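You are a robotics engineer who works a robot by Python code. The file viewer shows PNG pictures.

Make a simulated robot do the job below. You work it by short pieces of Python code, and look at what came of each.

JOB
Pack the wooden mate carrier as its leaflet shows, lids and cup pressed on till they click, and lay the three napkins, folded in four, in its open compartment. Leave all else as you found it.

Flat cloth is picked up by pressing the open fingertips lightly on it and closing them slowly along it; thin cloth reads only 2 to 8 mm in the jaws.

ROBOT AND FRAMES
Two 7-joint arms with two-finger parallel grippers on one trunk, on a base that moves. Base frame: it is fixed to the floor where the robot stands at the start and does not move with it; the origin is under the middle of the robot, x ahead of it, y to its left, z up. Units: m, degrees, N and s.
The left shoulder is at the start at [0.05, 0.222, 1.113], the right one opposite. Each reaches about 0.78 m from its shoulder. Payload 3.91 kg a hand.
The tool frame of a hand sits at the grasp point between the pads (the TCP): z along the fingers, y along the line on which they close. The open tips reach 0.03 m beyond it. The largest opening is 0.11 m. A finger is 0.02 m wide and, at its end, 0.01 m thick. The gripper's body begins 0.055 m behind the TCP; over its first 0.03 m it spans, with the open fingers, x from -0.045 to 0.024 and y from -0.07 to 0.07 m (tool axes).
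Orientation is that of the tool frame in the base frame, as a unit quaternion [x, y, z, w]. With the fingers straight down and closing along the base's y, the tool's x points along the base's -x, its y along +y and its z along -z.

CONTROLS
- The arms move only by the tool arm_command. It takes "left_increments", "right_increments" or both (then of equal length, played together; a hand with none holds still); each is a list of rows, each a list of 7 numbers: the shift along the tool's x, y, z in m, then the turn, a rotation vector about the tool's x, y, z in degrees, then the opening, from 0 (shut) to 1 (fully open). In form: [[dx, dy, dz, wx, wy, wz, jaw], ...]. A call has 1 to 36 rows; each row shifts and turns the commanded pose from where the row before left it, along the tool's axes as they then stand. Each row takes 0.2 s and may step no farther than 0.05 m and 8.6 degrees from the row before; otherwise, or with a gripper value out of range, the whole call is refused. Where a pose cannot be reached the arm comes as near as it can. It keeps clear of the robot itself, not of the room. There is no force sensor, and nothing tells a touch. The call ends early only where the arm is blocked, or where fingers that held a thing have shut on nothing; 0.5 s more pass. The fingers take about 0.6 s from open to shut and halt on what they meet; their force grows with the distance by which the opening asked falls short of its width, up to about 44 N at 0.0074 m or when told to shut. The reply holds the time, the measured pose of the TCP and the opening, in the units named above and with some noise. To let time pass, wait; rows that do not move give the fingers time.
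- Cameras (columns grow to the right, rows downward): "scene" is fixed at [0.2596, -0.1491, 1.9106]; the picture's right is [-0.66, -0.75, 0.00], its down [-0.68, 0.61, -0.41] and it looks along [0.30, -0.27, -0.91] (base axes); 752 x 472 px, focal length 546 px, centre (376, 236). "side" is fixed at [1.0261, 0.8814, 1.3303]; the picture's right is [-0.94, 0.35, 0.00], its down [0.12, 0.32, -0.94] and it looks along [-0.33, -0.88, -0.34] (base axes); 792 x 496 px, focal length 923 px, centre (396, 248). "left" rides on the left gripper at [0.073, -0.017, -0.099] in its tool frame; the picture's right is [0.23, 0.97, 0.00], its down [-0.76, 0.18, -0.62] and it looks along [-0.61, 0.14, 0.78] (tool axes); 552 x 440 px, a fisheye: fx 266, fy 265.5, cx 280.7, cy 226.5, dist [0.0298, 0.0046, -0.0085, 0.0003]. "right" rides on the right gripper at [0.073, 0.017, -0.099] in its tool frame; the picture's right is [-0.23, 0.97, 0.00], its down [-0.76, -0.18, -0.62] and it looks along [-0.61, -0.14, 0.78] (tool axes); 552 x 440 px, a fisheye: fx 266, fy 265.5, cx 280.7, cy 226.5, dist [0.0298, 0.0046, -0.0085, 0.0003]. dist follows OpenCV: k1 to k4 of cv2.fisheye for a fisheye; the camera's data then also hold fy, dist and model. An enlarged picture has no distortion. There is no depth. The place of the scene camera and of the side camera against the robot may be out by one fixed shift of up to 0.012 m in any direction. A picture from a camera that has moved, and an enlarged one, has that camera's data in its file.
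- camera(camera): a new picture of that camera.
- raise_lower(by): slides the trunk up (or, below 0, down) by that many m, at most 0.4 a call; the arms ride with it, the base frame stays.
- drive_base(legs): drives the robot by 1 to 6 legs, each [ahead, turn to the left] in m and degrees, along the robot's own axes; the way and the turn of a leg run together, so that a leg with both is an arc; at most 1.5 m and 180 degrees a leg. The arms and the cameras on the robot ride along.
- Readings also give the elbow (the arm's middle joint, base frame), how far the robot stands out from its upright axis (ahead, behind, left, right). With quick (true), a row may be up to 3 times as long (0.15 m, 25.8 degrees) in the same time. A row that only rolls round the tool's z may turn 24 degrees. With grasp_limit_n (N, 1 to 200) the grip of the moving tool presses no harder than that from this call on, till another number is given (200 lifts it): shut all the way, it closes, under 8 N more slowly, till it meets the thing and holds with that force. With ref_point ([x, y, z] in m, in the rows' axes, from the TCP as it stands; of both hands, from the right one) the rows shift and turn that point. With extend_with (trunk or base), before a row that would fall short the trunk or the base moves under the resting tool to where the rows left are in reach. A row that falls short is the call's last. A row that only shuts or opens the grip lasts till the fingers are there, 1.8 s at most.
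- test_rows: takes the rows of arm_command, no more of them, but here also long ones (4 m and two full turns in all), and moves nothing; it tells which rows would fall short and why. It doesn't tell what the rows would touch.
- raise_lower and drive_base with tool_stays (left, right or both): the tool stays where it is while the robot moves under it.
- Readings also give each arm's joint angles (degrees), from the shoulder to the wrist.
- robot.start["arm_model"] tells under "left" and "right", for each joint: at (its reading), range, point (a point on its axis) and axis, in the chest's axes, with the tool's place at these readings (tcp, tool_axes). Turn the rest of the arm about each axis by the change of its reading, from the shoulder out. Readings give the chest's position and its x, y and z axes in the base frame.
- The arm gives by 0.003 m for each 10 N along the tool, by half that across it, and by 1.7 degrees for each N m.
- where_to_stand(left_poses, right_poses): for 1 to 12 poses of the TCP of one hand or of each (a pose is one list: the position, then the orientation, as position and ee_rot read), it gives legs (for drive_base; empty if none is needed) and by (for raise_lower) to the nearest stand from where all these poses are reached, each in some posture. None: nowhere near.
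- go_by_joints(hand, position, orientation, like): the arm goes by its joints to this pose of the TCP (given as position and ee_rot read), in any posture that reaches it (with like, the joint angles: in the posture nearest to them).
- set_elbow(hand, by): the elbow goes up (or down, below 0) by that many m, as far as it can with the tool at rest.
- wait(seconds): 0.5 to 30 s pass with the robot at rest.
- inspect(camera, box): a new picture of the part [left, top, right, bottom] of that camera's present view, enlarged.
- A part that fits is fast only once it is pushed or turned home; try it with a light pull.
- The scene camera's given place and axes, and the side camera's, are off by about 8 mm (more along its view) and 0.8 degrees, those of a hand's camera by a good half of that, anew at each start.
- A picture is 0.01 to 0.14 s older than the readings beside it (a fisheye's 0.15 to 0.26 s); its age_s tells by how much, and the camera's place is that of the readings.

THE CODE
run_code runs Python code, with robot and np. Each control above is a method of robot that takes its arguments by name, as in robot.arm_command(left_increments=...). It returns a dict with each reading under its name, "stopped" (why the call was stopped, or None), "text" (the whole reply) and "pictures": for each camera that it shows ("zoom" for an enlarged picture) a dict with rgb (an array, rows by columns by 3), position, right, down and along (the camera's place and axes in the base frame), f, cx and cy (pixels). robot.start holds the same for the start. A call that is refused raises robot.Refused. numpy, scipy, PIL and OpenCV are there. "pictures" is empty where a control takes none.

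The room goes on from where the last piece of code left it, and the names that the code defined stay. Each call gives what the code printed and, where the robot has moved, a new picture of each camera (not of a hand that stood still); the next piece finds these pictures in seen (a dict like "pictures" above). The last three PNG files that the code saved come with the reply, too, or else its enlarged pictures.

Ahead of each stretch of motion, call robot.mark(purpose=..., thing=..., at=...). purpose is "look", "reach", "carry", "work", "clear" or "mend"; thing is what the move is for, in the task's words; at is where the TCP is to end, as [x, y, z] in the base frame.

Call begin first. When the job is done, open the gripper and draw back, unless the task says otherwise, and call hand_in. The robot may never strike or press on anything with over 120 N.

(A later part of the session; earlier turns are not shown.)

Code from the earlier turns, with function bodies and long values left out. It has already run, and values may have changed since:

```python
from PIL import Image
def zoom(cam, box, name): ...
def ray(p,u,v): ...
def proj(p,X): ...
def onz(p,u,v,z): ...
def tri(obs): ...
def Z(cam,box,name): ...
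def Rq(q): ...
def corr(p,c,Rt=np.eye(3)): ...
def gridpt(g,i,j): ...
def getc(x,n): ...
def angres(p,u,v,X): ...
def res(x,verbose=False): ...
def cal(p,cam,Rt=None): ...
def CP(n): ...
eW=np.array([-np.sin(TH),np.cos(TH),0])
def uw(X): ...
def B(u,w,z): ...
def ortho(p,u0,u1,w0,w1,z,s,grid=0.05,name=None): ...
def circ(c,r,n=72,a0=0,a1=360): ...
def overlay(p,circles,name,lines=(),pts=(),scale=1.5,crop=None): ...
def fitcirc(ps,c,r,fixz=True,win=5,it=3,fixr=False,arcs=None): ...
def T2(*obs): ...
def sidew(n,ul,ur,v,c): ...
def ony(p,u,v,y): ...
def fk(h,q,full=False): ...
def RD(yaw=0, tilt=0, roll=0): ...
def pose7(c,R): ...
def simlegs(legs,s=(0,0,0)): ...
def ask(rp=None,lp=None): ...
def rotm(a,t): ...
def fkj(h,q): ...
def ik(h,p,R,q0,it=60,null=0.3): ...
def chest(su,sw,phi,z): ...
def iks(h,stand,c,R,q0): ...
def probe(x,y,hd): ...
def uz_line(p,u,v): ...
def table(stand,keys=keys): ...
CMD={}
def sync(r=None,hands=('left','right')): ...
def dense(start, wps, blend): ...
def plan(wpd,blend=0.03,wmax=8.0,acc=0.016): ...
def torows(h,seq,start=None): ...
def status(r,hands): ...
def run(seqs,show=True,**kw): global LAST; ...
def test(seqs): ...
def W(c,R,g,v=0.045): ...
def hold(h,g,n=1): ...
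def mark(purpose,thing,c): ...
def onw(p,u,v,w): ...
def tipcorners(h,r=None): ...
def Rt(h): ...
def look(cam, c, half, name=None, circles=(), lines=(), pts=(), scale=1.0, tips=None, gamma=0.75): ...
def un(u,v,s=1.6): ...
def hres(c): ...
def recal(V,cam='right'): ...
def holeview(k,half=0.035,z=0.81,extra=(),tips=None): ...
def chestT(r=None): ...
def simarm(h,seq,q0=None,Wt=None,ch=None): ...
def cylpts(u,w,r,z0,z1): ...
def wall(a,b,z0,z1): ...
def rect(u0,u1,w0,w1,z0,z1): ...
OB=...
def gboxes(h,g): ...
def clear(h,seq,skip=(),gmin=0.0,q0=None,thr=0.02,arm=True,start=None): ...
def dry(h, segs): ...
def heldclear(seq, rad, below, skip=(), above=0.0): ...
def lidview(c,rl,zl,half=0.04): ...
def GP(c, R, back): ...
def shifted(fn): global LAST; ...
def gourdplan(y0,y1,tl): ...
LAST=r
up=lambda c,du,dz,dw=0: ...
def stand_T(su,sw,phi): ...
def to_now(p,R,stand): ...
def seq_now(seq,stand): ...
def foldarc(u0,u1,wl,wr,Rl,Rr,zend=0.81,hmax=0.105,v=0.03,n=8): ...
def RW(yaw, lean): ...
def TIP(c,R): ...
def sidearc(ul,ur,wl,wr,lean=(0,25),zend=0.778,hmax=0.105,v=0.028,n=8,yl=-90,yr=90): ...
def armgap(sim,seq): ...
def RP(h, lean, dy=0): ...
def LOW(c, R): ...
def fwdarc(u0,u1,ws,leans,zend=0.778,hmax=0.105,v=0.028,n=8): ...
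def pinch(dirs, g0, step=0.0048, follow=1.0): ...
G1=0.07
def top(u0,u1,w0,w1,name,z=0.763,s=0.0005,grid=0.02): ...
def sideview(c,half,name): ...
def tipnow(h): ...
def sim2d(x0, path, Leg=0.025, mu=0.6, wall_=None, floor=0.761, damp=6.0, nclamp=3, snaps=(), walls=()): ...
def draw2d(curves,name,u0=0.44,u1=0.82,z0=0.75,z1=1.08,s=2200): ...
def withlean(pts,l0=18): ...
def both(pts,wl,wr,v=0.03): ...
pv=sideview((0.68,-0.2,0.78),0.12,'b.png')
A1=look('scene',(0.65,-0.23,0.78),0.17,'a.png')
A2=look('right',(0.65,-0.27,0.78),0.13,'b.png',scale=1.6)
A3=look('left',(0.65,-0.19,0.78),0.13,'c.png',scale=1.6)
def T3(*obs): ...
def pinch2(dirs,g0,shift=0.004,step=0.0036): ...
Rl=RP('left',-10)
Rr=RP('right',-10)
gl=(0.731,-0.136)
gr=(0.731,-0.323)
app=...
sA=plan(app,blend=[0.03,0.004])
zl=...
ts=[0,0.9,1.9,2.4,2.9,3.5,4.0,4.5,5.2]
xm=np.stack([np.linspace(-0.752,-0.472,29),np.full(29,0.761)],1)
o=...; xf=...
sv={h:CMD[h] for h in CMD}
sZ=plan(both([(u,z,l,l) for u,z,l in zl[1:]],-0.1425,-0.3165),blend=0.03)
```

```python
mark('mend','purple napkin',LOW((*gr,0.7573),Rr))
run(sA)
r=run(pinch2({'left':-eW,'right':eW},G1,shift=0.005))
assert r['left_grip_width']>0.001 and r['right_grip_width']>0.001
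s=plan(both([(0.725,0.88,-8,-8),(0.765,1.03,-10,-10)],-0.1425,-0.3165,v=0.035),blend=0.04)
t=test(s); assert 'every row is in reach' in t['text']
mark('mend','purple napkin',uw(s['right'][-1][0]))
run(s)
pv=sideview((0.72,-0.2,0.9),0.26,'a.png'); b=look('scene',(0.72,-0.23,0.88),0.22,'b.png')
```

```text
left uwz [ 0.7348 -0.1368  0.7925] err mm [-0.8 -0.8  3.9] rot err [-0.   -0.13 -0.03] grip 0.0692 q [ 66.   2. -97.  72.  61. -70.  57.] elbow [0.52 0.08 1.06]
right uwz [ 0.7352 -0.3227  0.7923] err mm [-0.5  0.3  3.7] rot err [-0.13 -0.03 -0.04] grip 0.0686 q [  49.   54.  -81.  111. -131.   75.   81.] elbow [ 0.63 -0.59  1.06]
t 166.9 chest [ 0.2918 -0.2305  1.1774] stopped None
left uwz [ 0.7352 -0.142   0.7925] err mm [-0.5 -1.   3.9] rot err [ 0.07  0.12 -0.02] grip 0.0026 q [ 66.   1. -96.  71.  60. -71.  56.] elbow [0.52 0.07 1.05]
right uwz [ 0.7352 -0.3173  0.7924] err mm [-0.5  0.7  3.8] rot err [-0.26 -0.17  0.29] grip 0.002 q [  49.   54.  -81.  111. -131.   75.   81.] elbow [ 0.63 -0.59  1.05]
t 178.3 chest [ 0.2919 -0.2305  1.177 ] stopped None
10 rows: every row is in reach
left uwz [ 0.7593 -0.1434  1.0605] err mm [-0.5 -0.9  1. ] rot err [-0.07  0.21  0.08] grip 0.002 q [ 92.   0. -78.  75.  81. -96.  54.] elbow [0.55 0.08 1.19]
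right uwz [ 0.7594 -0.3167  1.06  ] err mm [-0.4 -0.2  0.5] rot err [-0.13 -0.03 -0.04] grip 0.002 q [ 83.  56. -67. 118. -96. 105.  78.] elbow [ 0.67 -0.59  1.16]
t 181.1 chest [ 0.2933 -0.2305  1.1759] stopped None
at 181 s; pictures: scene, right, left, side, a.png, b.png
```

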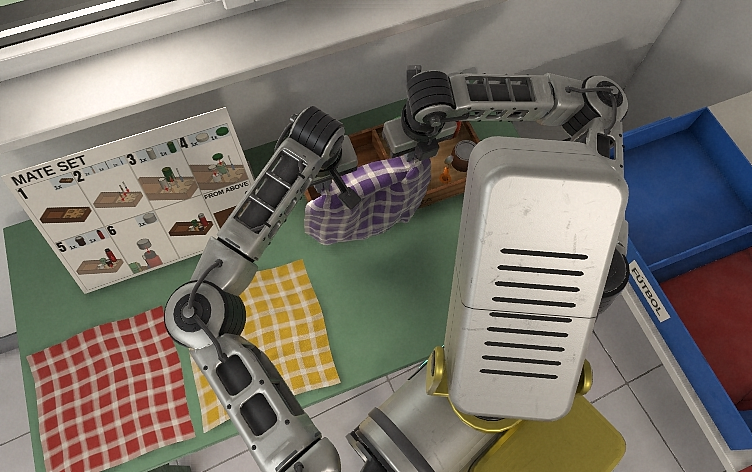

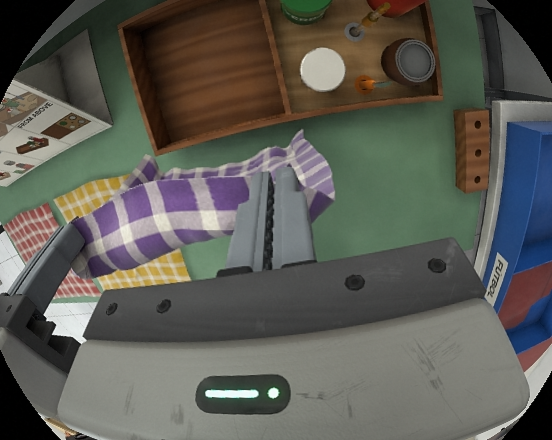

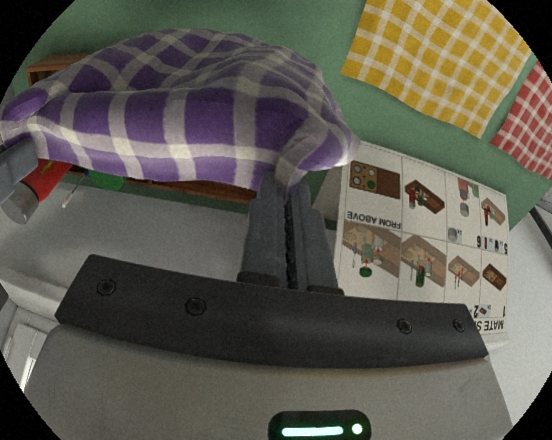

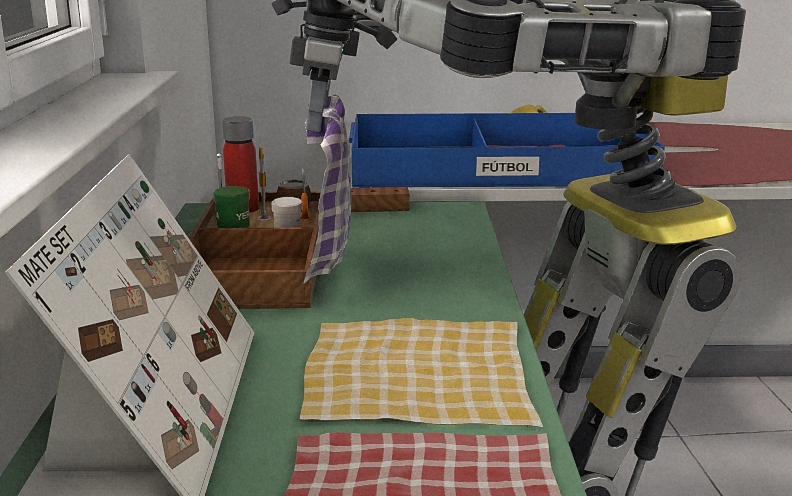

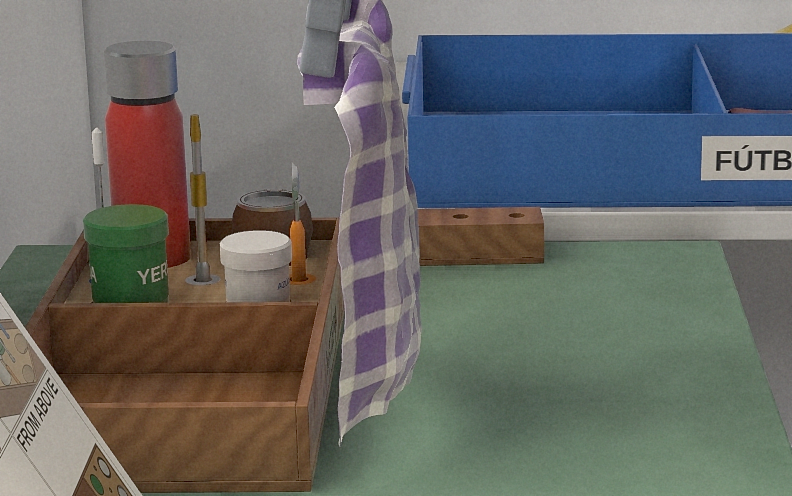

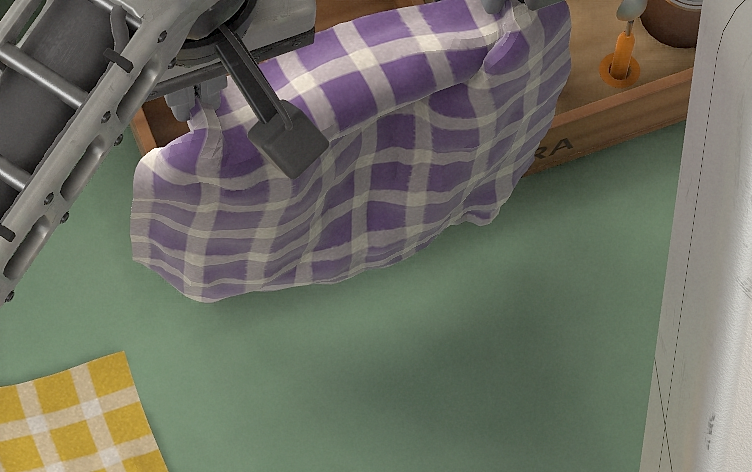

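```python
s=plan(both([(0.735,0.998,-5,-5),(0.65,0.93,3,6),(0.635,0.87,0,3),(0.66,0.825,-5,-5),(0.69,0.80,-10,-10)],-0.1425,-0.3165,v=0.022),blend=0.025)
t=test(s); assert 'every row is in reach' in t['text']
mark('work','purple napkin',uw(s['right'][-1][0]))
run(s)
top(0.52,0.80,-0.41,-0.05,'a.png'); pv=sideview((0.66,-0.2,0.78),0.12,'b.png');
```

```text
15 rows: every row is in reach
left uwz [ 0.6839 -0.1429  0.8301] err mm [-0.9 -0.4  0.6] rot err [ 0.1   0.01 -0.13] grip 0.002 q [ 69.   8. -96.  90.  59. -78.  68.] elbow [0.52 0.11 1.07]
right uwz [ 0.6841 -0.3167  0.8299] err mm [-0.7 -0.2  0.4] rot err [-0.02 -0.01 -0.03] grip 0.002 q [  53.   57.  -84.  125. -131.   81.   91.] elbow [ 0.63 -0.6   1.07]
t 187.9 chest [ 0.293  -0.2305  1.1778] stopped None
at 188 s; pictures: scene, right, left, side, a.png, b.png
```

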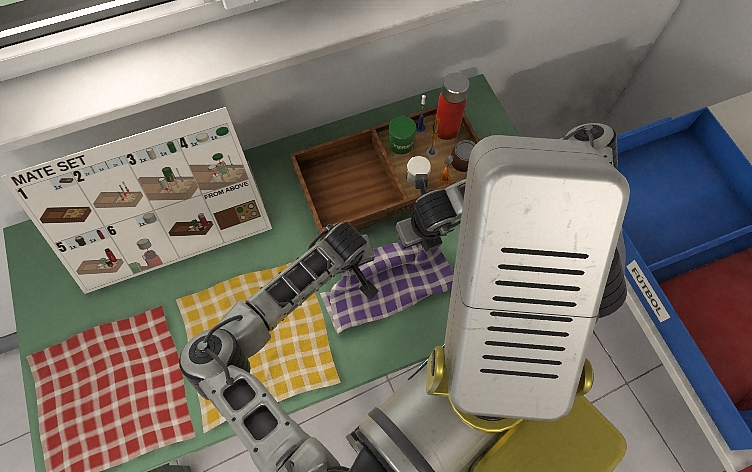

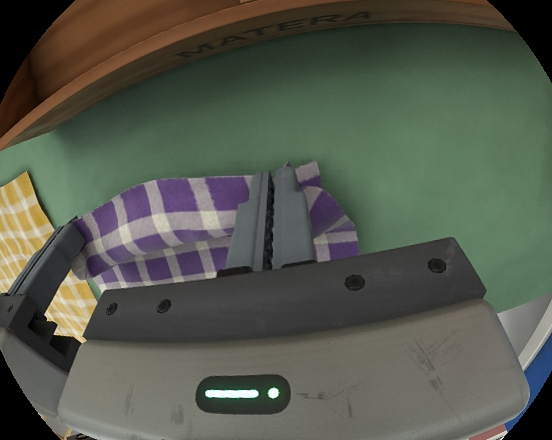

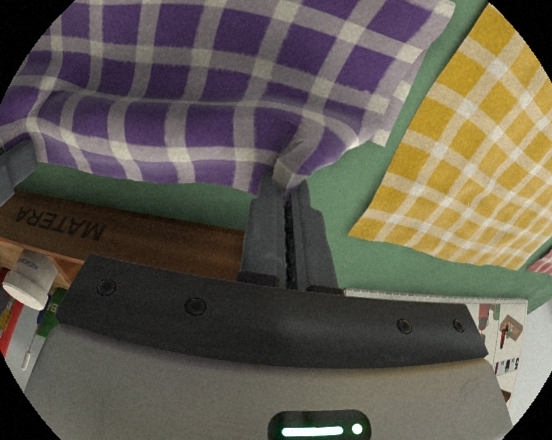

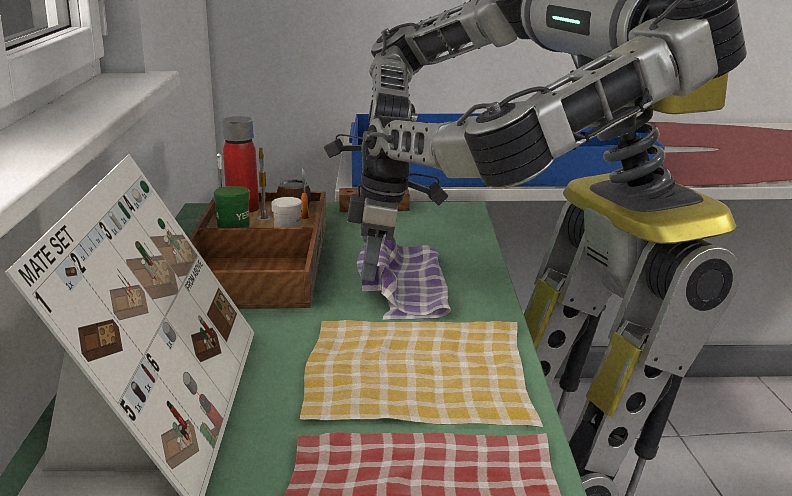

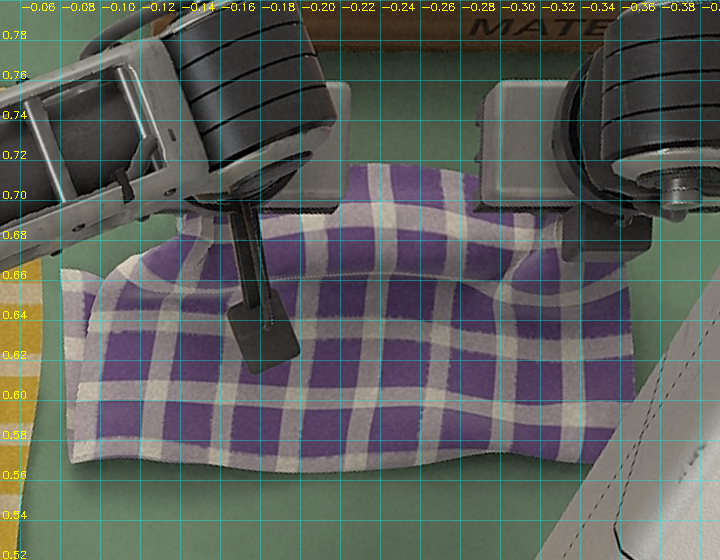

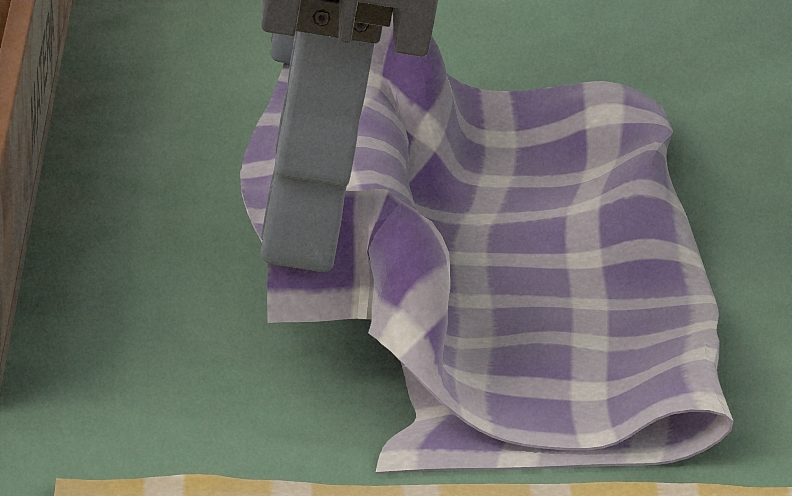

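```python
xm=np.stack([np.linspace(-0.385,-0.665,29),np.full(29,0.761)],1); xm[:,0]=np.linspace(-0.385,-0.665,29)
# mirrored model: bring it to the present state first
arc=np.linspace(0,0.28,29); pts=np.array([(0.702,0.80),(0.665,0.80),(0.648,0.78),(0.625,0.765),(0.58,0.778),(0.567,0.771),(0.58,0.761),(0.68,0.761)]); cl=np.concatenate([[0],np.cumsum(np.linalg.norm(np.diff(pts,axis=0),axis=1))]); print(cl[-1])
xm=np.stack([-np.interp(arc,cl,pts[:,0]),np.interp(arc,cl,pts[:,1])],1)
cor=[(0.69,0.80,-10),(0.665,0.85,0),(0.58,0.89,15),(0.565,0.855,15),(0.595,0.81,8),(0.625,0.79,3)]
for nc in (4,5):
    xf,o=sim2d(xm,[(0,-0.69,0.80,0,1)]+[(t,-u,z,(ln+10),1) for t,(u,z,ln) in zip((0.4,1.0,1.8,2.3,2.9,3.4),cor)]+[(3.8,-cor[-1][0],cor[-1][1],13,1)],0.022,nclamp=nc,snaps=[0.39,1.0,1.8,2.3,2.9],damp=4,mu=0.4)
    print('start bottom',o[0][-1],'top',xf[0],'bottom',xf[-1],'crease',xf[:,0].max())
s=plan(both([(u,z,l*0.6,l*1.5 if l>0 else l) for u,z,l in cor[1:]],-0.1425,-0.3165,v=0.022),blend=0.025)
t=test(s); assert 'every row is in reach' in t['text']
mark('mend','purple napkin',uw(s['right'][-1][0]))
run(s)
top(0.48,0.76,-0.41,-0.05,'a.png'); pv=sideview((0.61,-0.2,0.78),0.12,'b.png');
```

```text
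0.2687140661739171
code75:7: RuntimeWarning: invalid value encountered in divide
  e=x[1:]-x[:-1]; l=np.hypot(e[:,0],e[:,1]); tg=e/l[:,None]; f=np.zeros_like(x); f[:,1]-=9.81
start bottom [nan nan] top [-0.6367  0.7873] bottom [nan nan] crease nan
start bottom [nan nan] top [-0.6367  0.7873] bottom [nan nan] crease nan
13 rows: every row is in reach
left uwz [ 0.625  -0.1431  0.8201] err mm [-0.9 -0.6  0.1] rot err [ 0.07 -0.16 -0.09] grip 0.002 q [ 66.  10. -96.  95.  67. -83.  68.] elbow [0.51 0.11 1.06]
right uwz [ 0.6266 -0.3163  0.82  ] err mm [-0.7  0.2  0.1] rot err [ 0.05 -0.07 -0.09] grip 0.002 q [  50.   57.  -84.  126. -119.   81.   90.] elbow [ 0.63 -0.6   1.06]
t 191.0 chest [ 0.2931 -0.2306  1.1779] stopped None
at 191 s; pictures: scene, right, left, side, a.png, b.png
```

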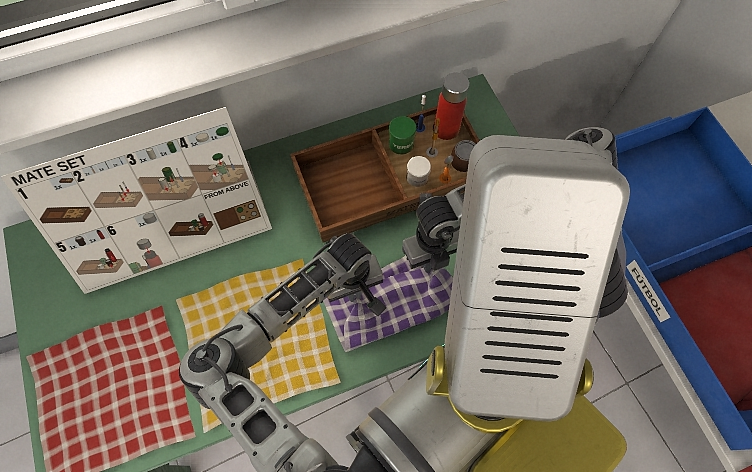

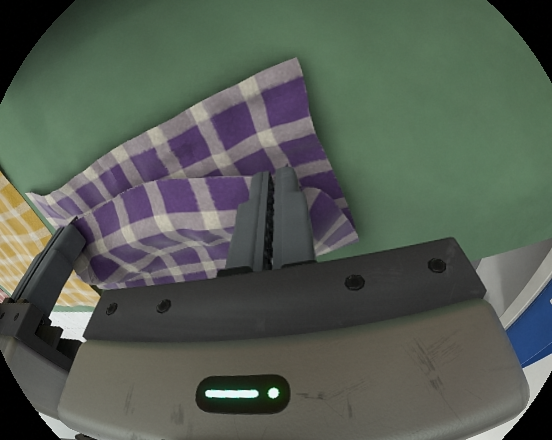

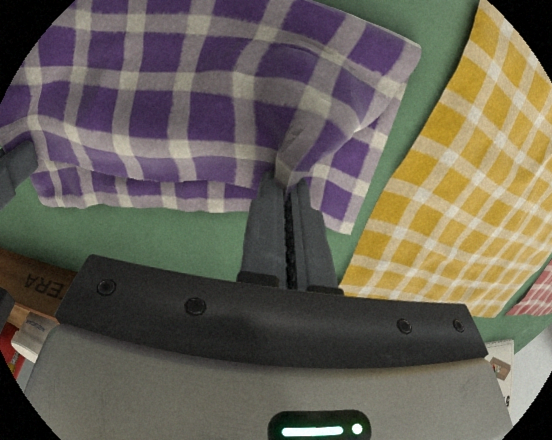

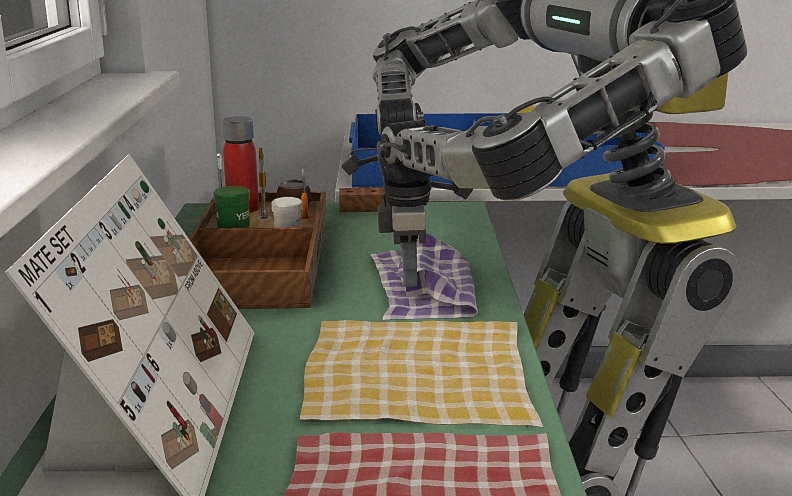

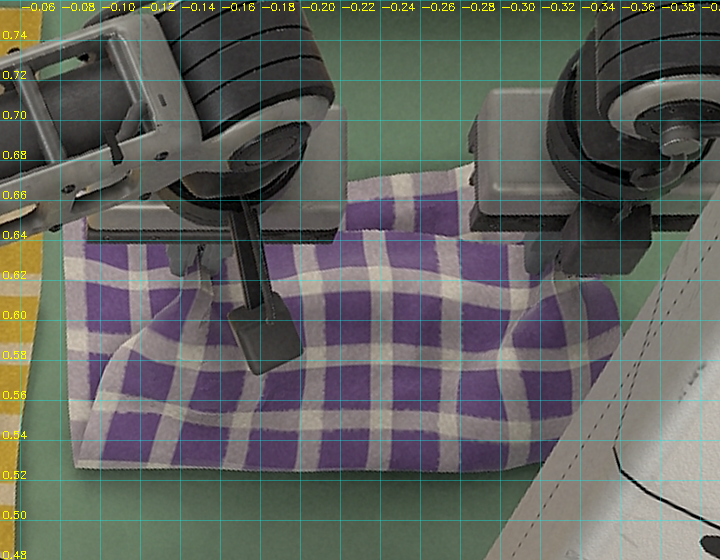

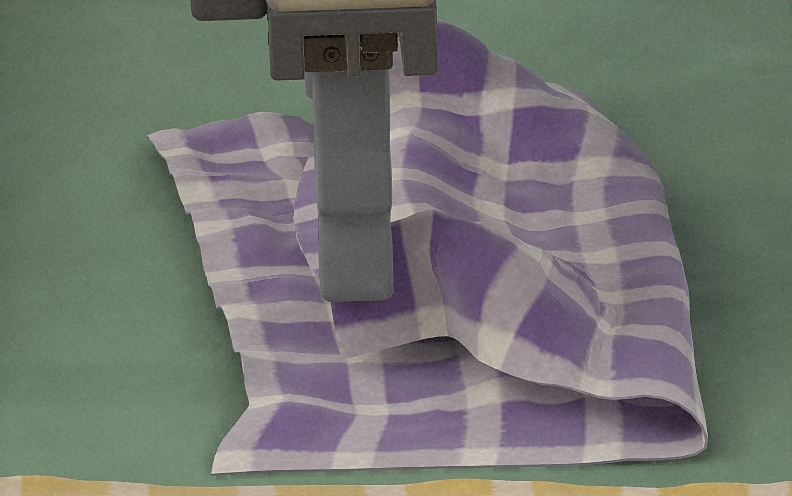

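```python
def hcam(h): return cal(robot.camera(camera=h)['pictures'][h],h,Rt(h))
pr=hcam('right'); pl=hcam('left')
print('bottom R',T3((pr,298,57),(pv,148,136)),'bottom L',T3((pl,349,234),(pv,212,473)),uw(onz(pr,298,57,0.763)))
print('crease R',uw(onz(pr,357,240,0.772)),'crease L',T3((pl,421,46),(pv,706,435)))
ortho(pr,0.52,0.76,-0.41,-0.05,0.763,0.0005,0.02,'a.png'); ortho(pl,0.48,0.74,-0.36,-0.02,0.763,0.0005,0.02,'b.png');
```

```text
bottom R (array([ 0.6869, -0.3441,  0.7638]), array([0.0001, 0.0001])) bottom L (array([ 0.6664, -0.0801,  0.7605]), array([0.0001, 0.0001])) [ 0.687  -0.3441  0.763 ]
crease R [ 0.5466 -0.3654  0.772 ] crease L (array([ 0.527 , -0.0857,  0.768 ]), array([0.0005, 0.0005]))
at 191 s; pictures: a.png, b.png
```

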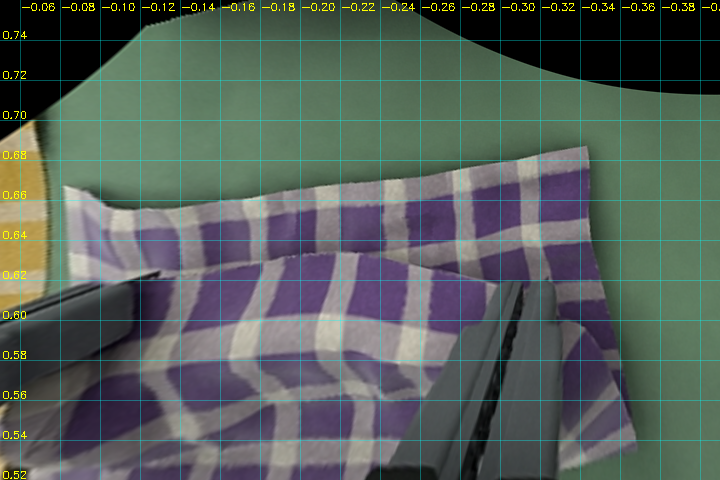

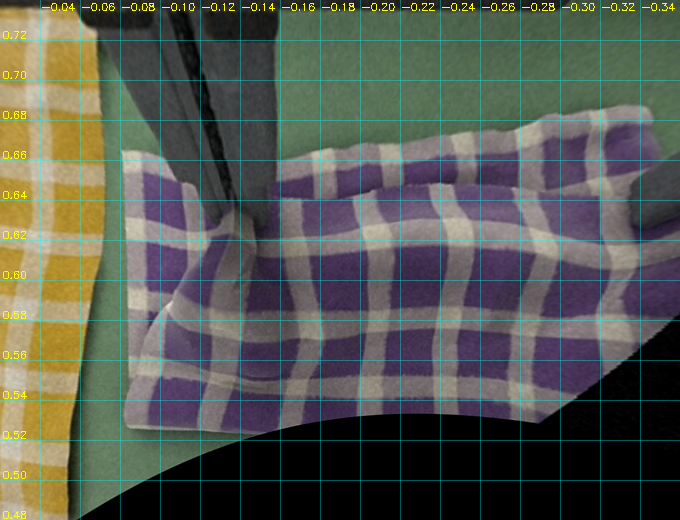

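```python
import inspect as _i
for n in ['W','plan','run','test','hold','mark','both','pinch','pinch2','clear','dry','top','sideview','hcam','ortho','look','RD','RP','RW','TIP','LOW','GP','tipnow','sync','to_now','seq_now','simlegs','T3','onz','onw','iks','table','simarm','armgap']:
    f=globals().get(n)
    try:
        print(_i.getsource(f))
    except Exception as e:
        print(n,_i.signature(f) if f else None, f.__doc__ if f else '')
print(tipnow('left'),tipnow('right'))
print(OB)
top(0.42,0.80,-0.45,0.05,'t.png')
```

```text
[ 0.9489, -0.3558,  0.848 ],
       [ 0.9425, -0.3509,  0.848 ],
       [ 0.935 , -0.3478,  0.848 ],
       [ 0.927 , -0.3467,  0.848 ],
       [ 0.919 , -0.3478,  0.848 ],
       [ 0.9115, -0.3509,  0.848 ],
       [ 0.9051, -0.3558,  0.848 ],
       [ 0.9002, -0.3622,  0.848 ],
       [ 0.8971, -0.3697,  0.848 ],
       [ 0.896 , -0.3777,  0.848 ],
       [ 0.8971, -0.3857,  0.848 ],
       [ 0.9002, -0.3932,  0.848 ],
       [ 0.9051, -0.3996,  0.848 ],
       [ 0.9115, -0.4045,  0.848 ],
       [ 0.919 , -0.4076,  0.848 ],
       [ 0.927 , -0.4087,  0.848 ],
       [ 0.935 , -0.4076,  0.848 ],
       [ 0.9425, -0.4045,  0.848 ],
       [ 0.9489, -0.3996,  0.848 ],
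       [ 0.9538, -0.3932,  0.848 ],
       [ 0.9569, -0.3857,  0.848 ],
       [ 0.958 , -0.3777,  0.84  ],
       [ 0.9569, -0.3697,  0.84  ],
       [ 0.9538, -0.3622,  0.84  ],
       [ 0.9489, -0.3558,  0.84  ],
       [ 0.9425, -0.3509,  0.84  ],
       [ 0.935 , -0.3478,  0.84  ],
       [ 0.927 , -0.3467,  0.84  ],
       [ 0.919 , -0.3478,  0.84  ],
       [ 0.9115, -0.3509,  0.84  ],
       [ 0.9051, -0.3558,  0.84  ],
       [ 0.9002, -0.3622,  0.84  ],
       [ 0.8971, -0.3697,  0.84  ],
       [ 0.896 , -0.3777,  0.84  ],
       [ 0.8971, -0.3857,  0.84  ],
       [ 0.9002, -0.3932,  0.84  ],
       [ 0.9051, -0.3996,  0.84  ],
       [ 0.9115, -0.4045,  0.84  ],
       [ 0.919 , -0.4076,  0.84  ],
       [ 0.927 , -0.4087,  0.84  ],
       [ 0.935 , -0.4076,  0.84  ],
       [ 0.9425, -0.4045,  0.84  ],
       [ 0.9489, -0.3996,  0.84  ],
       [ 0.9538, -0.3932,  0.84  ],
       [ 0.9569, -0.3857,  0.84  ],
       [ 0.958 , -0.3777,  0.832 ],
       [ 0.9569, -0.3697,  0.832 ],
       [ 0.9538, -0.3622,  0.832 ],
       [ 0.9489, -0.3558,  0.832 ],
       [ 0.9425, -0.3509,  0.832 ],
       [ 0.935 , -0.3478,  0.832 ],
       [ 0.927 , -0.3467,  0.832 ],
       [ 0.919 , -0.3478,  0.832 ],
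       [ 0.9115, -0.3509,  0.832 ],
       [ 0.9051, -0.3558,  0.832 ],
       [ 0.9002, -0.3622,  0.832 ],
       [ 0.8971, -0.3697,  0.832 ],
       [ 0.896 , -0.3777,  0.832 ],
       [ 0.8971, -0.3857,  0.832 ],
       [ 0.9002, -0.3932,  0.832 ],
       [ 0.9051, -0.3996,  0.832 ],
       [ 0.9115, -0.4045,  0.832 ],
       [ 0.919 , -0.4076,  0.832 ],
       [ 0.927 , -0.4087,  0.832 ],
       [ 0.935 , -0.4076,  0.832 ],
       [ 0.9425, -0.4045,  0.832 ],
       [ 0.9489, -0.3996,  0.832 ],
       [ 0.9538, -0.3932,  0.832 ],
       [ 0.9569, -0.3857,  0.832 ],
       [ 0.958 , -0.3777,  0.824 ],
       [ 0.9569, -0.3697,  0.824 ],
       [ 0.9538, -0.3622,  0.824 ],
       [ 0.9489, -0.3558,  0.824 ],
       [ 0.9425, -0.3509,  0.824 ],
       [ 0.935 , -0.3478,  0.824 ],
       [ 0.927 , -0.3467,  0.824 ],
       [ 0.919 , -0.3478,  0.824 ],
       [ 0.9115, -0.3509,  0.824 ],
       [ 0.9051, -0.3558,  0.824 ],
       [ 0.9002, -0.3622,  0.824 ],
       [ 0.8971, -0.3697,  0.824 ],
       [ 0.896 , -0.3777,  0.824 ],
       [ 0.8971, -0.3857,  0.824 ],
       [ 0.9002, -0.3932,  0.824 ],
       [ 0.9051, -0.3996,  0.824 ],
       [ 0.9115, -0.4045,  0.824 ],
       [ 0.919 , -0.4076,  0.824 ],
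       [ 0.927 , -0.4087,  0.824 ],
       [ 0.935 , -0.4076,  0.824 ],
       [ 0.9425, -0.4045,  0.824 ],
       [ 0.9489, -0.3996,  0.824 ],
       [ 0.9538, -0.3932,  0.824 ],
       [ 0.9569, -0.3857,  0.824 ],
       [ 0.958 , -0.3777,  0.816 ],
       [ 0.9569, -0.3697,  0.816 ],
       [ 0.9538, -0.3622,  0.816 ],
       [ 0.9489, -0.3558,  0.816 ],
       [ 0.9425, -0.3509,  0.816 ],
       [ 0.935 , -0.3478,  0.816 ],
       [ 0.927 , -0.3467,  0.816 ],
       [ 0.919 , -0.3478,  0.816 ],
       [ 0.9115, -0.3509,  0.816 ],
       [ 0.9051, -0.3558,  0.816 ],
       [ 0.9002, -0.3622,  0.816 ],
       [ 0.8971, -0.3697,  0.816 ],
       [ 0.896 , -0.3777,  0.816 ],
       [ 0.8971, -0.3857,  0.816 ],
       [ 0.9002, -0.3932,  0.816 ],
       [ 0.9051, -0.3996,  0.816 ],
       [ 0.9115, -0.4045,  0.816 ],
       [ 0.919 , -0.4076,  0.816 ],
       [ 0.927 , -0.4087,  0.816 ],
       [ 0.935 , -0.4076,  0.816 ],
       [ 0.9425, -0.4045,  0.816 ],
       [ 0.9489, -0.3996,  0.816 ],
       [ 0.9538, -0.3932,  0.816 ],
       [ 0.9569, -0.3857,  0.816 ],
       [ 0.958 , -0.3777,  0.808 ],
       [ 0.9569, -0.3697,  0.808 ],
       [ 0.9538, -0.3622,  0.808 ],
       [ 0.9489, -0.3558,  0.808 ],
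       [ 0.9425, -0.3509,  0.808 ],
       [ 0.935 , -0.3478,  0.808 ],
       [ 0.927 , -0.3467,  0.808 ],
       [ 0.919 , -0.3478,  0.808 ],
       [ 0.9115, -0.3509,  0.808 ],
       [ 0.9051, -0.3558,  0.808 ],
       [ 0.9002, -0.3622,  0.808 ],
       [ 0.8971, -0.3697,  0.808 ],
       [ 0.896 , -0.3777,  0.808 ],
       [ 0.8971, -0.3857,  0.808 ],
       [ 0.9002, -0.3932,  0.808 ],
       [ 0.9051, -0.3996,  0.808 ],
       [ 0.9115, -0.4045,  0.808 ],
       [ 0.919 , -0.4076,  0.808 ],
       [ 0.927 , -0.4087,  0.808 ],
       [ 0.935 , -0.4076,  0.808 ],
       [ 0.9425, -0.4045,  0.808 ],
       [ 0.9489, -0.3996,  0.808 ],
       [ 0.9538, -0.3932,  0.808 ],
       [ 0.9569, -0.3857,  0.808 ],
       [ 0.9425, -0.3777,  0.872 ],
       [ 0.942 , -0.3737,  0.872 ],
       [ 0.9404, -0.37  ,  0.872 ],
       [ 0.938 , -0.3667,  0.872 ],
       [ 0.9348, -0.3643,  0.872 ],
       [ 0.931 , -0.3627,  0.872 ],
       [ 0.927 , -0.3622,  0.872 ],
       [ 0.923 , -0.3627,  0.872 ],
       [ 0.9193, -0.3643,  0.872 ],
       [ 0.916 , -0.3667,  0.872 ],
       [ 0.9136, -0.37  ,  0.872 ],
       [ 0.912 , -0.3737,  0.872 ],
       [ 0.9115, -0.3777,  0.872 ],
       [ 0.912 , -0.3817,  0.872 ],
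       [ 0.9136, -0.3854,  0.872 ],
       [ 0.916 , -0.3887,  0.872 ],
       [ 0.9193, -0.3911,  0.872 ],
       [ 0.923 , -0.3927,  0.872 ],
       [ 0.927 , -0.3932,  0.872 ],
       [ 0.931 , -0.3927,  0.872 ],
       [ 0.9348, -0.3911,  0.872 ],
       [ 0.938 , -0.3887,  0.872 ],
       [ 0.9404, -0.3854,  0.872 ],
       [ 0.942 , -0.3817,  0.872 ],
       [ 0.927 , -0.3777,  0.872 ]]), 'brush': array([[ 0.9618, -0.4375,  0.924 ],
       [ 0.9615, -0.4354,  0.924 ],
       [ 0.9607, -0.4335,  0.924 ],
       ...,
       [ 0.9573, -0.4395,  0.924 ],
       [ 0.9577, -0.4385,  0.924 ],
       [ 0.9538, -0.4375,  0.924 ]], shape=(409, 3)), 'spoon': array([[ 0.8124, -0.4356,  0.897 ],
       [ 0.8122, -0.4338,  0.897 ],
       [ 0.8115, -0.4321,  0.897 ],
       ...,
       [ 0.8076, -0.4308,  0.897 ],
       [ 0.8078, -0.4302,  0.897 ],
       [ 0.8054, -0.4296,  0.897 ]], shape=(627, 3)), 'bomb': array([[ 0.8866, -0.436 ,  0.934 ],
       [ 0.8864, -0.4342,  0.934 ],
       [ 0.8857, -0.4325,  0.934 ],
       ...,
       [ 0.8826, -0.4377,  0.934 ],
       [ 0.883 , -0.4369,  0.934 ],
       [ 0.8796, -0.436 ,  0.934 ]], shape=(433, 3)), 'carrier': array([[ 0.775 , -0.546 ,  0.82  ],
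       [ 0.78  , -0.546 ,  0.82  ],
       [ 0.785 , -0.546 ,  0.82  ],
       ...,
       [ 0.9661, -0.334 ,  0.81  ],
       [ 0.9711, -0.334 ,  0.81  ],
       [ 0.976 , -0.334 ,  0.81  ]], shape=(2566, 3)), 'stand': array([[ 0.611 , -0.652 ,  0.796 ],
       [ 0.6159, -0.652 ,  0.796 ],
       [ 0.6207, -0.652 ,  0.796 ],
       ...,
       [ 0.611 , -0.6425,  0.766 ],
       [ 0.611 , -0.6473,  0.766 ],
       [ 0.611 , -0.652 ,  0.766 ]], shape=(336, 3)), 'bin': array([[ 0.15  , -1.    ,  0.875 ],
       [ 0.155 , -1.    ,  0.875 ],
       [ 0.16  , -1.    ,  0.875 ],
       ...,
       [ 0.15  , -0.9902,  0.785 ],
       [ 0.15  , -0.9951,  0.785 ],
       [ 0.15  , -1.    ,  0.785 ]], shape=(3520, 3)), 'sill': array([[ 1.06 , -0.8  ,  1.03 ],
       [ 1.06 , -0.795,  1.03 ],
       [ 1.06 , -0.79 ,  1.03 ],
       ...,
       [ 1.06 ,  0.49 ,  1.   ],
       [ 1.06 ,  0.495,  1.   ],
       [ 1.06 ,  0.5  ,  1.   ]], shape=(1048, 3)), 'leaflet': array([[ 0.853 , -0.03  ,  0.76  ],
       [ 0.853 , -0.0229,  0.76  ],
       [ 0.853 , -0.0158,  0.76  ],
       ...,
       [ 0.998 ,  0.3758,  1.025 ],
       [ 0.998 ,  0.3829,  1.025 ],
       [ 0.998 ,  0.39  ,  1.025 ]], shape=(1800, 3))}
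at 191 s; pictures: t.png
```

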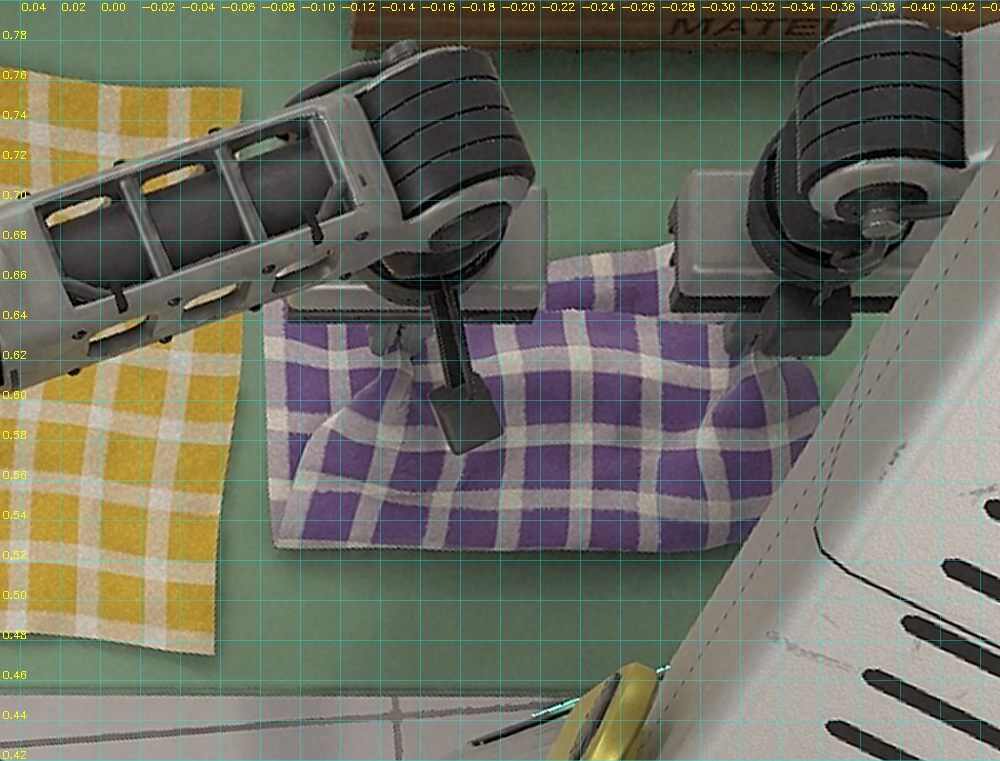

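```python
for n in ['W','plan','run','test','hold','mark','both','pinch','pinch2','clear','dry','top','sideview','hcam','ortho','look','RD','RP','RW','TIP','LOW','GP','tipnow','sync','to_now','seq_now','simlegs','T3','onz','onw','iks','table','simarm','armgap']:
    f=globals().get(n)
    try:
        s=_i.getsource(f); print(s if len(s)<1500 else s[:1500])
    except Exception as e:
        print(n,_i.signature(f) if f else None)
print(tipnow('left'),tipnow('right'))
print(list(OB))
print({h:(uw(CMD[h][0]),CMD[h][2]) for h in CMD})
print(LAST['text'])
sideview((0.6,-0.2,0.79),0.16,'s.png')
```

```text
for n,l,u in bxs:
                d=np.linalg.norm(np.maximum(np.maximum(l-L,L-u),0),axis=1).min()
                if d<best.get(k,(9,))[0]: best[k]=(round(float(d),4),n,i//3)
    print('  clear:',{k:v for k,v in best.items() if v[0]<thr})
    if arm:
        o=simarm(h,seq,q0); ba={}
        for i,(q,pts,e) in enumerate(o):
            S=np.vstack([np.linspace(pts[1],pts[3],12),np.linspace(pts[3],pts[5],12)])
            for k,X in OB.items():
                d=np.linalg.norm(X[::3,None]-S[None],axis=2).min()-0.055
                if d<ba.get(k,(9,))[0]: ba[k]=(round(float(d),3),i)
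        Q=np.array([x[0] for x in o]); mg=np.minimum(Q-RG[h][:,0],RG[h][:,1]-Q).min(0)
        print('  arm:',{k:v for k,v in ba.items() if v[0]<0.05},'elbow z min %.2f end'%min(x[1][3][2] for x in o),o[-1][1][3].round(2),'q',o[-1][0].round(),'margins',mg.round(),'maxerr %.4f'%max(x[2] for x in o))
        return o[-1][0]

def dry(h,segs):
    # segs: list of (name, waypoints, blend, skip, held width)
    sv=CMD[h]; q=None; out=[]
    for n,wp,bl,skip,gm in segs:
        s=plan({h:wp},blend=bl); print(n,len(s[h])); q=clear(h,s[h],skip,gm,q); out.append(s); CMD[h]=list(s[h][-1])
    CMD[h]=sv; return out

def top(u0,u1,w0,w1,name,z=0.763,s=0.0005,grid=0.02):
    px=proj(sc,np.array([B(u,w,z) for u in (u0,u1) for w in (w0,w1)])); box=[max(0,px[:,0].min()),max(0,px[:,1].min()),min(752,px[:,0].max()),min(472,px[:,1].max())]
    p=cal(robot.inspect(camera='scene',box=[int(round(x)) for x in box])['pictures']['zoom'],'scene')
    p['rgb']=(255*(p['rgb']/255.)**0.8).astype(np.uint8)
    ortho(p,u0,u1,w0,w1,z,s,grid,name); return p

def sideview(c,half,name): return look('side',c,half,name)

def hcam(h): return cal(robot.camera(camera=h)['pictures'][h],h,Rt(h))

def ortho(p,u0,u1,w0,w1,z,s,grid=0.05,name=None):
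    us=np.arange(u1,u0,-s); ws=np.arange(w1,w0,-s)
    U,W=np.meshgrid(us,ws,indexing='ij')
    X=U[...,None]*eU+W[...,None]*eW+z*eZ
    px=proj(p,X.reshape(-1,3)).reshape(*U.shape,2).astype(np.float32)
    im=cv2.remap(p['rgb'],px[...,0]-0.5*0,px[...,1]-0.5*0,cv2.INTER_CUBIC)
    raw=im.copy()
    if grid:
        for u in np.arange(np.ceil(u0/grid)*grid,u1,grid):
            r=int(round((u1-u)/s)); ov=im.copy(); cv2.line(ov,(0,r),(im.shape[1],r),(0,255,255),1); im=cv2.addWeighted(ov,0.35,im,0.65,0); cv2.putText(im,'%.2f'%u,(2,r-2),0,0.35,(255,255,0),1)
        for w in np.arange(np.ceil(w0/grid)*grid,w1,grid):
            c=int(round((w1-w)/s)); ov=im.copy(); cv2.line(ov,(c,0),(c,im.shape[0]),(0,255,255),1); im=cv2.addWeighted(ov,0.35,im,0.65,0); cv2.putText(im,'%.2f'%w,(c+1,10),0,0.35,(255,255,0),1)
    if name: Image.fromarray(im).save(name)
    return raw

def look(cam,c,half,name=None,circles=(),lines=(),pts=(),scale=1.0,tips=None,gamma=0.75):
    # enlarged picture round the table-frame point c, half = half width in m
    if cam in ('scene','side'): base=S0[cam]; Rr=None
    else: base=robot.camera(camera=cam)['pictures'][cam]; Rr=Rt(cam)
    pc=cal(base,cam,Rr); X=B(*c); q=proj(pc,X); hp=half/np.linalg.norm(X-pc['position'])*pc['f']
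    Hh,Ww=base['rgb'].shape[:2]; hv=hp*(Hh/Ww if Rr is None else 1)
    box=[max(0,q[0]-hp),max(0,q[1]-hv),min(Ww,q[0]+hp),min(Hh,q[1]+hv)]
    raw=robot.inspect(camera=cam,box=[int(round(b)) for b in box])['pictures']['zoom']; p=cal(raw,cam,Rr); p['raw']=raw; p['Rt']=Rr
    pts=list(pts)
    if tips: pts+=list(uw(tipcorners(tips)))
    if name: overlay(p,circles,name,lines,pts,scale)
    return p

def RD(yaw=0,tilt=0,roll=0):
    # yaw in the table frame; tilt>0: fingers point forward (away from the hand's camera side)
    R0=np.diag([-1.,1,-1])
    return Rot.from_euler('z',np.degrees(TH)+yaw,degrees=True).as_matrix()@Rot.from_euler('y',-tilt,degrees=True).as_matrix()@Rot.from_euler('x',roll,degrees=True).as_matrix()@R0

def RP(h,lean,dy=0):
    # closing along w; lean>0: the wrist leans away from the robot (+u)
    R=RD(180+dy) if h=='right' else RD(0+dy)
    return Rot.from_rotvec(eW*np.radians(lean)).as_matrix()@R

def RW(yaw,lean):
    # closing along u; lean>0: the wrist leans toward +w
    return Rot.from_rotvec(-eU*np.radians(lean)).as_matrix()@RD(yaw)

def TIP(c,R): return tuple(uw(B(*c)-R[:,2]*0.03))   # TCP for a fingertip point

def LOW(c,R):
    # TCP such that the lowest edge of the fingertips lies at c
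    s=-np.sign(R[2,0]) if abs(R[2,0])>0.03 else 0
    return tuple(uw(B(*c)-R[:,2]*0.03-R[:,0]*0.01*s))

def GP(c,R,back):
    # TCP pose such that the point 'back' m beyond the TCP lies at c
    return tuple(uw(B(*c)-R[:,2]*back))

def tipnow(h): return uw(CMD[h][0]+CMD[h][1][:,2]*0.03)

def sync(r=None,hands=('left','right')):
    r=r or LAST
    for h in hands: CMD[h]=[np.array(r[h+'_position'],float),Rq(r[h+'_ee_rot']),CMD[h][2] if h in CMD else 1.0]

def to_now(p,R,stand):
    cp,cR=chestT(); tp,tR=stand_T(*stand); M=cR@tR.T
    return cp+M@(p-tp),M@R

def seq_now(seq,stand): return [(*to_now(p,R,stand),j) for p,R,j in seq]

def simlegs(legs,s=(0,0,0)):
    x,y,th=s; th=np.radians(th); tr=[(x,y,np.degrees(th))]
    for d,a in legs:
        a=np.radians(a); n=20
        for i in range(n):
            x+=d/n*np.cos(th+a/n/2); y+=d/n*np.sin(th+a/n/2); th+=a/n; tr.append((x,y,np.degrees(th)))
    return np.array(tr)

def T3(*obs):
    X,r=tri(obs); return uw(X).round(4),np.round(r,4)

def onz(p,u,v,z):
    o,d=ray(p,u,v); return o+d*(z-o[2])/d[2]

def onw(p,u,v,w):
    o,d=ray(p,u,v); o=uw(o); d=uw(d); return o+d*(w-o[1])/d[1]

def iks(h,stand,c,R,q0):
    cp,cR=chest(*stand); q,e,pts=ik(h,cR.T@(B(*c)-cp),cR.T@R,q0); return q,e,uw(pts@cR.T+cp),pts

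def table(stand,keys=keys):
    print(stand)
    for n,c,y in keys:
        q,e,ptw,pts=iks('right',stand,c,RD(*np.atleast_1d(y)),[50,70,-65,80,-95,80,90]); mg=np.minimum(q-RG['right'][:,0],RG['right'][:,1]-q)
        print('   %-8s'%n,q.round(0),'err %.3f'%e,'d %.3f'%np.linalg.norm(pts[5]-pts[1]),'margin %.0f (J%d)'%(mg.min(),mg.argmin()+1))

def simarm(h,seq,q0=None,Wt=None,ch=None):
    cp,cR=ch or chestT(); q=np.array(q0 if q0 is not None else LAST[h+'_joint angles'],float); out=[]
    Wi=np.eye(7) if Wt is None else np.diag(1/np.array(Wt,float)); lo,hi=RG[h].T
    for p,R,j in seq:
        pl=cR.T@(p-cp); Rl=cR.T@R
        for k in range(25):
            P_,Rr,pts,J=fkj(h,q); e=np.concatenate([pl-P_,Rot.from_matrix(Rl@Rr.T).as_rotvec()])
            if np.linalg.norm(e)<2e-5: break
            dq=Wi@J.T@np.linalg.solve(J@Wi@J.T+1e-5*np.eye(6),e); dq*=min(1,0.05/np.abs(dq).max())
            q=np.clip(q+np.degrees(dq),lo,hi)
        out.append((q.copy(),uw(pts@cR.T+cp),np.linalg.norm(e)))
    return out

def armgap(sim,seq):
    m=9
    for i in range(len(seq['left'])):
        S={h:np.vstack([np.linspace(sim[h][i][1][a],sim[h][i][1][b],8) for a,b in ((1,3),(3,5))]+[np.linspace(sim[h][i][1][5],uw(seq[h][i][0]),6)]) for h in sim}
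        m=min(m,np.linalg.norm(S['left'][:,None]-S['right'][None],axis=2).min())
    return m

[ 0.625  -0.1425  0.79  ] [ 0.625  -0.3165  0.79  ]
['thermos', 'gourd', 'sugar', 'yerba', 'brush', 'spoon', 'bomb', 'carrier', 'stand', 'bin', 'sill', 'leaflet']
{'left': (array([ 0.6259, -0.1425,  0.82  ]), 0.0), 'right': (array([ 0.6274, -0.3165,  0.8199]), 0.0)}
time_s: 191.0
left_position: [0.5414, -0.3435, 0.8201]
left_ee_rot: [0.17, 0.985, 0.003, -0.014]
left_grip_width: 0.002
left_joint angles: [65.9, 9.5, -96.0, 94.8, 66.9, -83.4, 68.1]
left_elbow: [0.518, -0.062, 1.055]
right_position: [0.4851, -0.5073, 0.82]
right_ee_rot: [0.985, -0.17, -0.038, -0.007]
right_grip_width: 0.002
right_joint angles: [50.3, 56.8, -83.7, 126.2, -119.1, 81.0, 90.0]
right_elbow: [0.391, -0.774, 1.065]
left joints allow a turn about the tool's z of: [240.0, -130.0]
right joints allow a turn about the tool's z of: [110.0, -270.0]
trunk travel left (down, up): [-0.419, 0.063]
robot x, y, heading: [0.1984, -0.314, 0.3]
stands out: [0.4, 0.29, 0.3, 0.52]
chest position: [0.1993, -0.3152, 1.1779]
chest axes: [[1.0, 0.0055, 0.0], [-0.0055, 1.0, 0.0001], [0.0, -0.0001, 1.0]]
at 191 s; pictures: s.png
```

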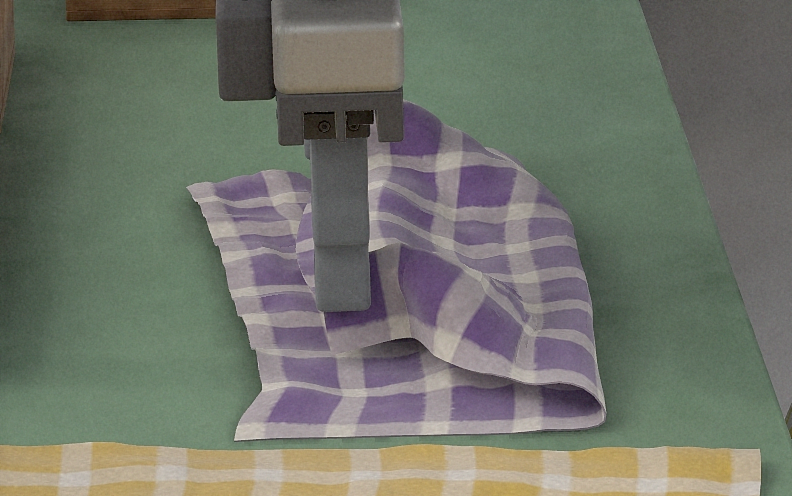

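```python
pl=hcam('left'); pr=hcam('right')
Image.fromarray(np.hstack([pl['rgb'],pr['rgb']])).resize((1656,660)).save('h.png')
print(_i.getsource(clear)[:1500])
```

```text
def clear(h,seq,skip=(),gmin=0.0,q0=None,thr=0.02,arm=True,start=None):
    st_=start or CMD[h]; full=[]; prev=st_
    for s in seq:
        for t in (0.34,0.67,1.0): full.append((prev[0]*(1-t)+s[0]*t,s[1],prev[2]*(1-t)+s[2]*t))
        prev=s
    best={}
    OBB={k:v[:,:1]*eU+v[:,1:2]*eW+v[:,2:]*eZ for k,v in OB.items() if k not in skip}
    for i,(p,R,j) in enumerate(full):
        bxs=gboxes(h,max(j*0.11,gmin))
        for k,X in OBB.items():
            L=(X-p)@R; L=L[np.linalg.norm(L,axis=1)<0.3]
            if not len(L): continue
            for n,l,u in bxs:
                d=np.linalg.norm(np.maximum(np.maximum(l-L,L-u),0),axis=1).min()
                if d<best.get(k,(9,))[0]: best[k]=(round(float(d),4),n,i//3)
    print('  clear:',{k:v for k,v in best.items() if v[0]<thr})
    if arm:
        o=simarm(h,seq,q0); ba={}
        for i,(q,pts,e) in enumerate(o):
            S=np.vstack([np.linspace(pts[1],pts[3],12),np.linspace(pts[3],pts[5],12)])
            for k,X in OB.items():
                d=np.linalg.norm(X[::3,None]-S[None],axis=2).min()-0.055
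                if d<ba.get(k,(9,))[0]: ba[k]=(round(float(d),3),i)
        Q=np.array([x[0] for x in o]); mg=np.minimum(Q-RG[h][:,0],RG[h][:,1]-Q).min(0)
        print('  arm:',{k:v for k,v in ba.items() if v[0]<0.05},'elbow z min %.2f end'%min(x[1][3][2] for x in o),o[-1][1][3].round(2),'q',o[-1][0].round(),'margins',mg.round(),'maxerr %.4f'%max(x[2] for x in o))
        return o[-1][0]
at 191 s; pictures: h.png
```

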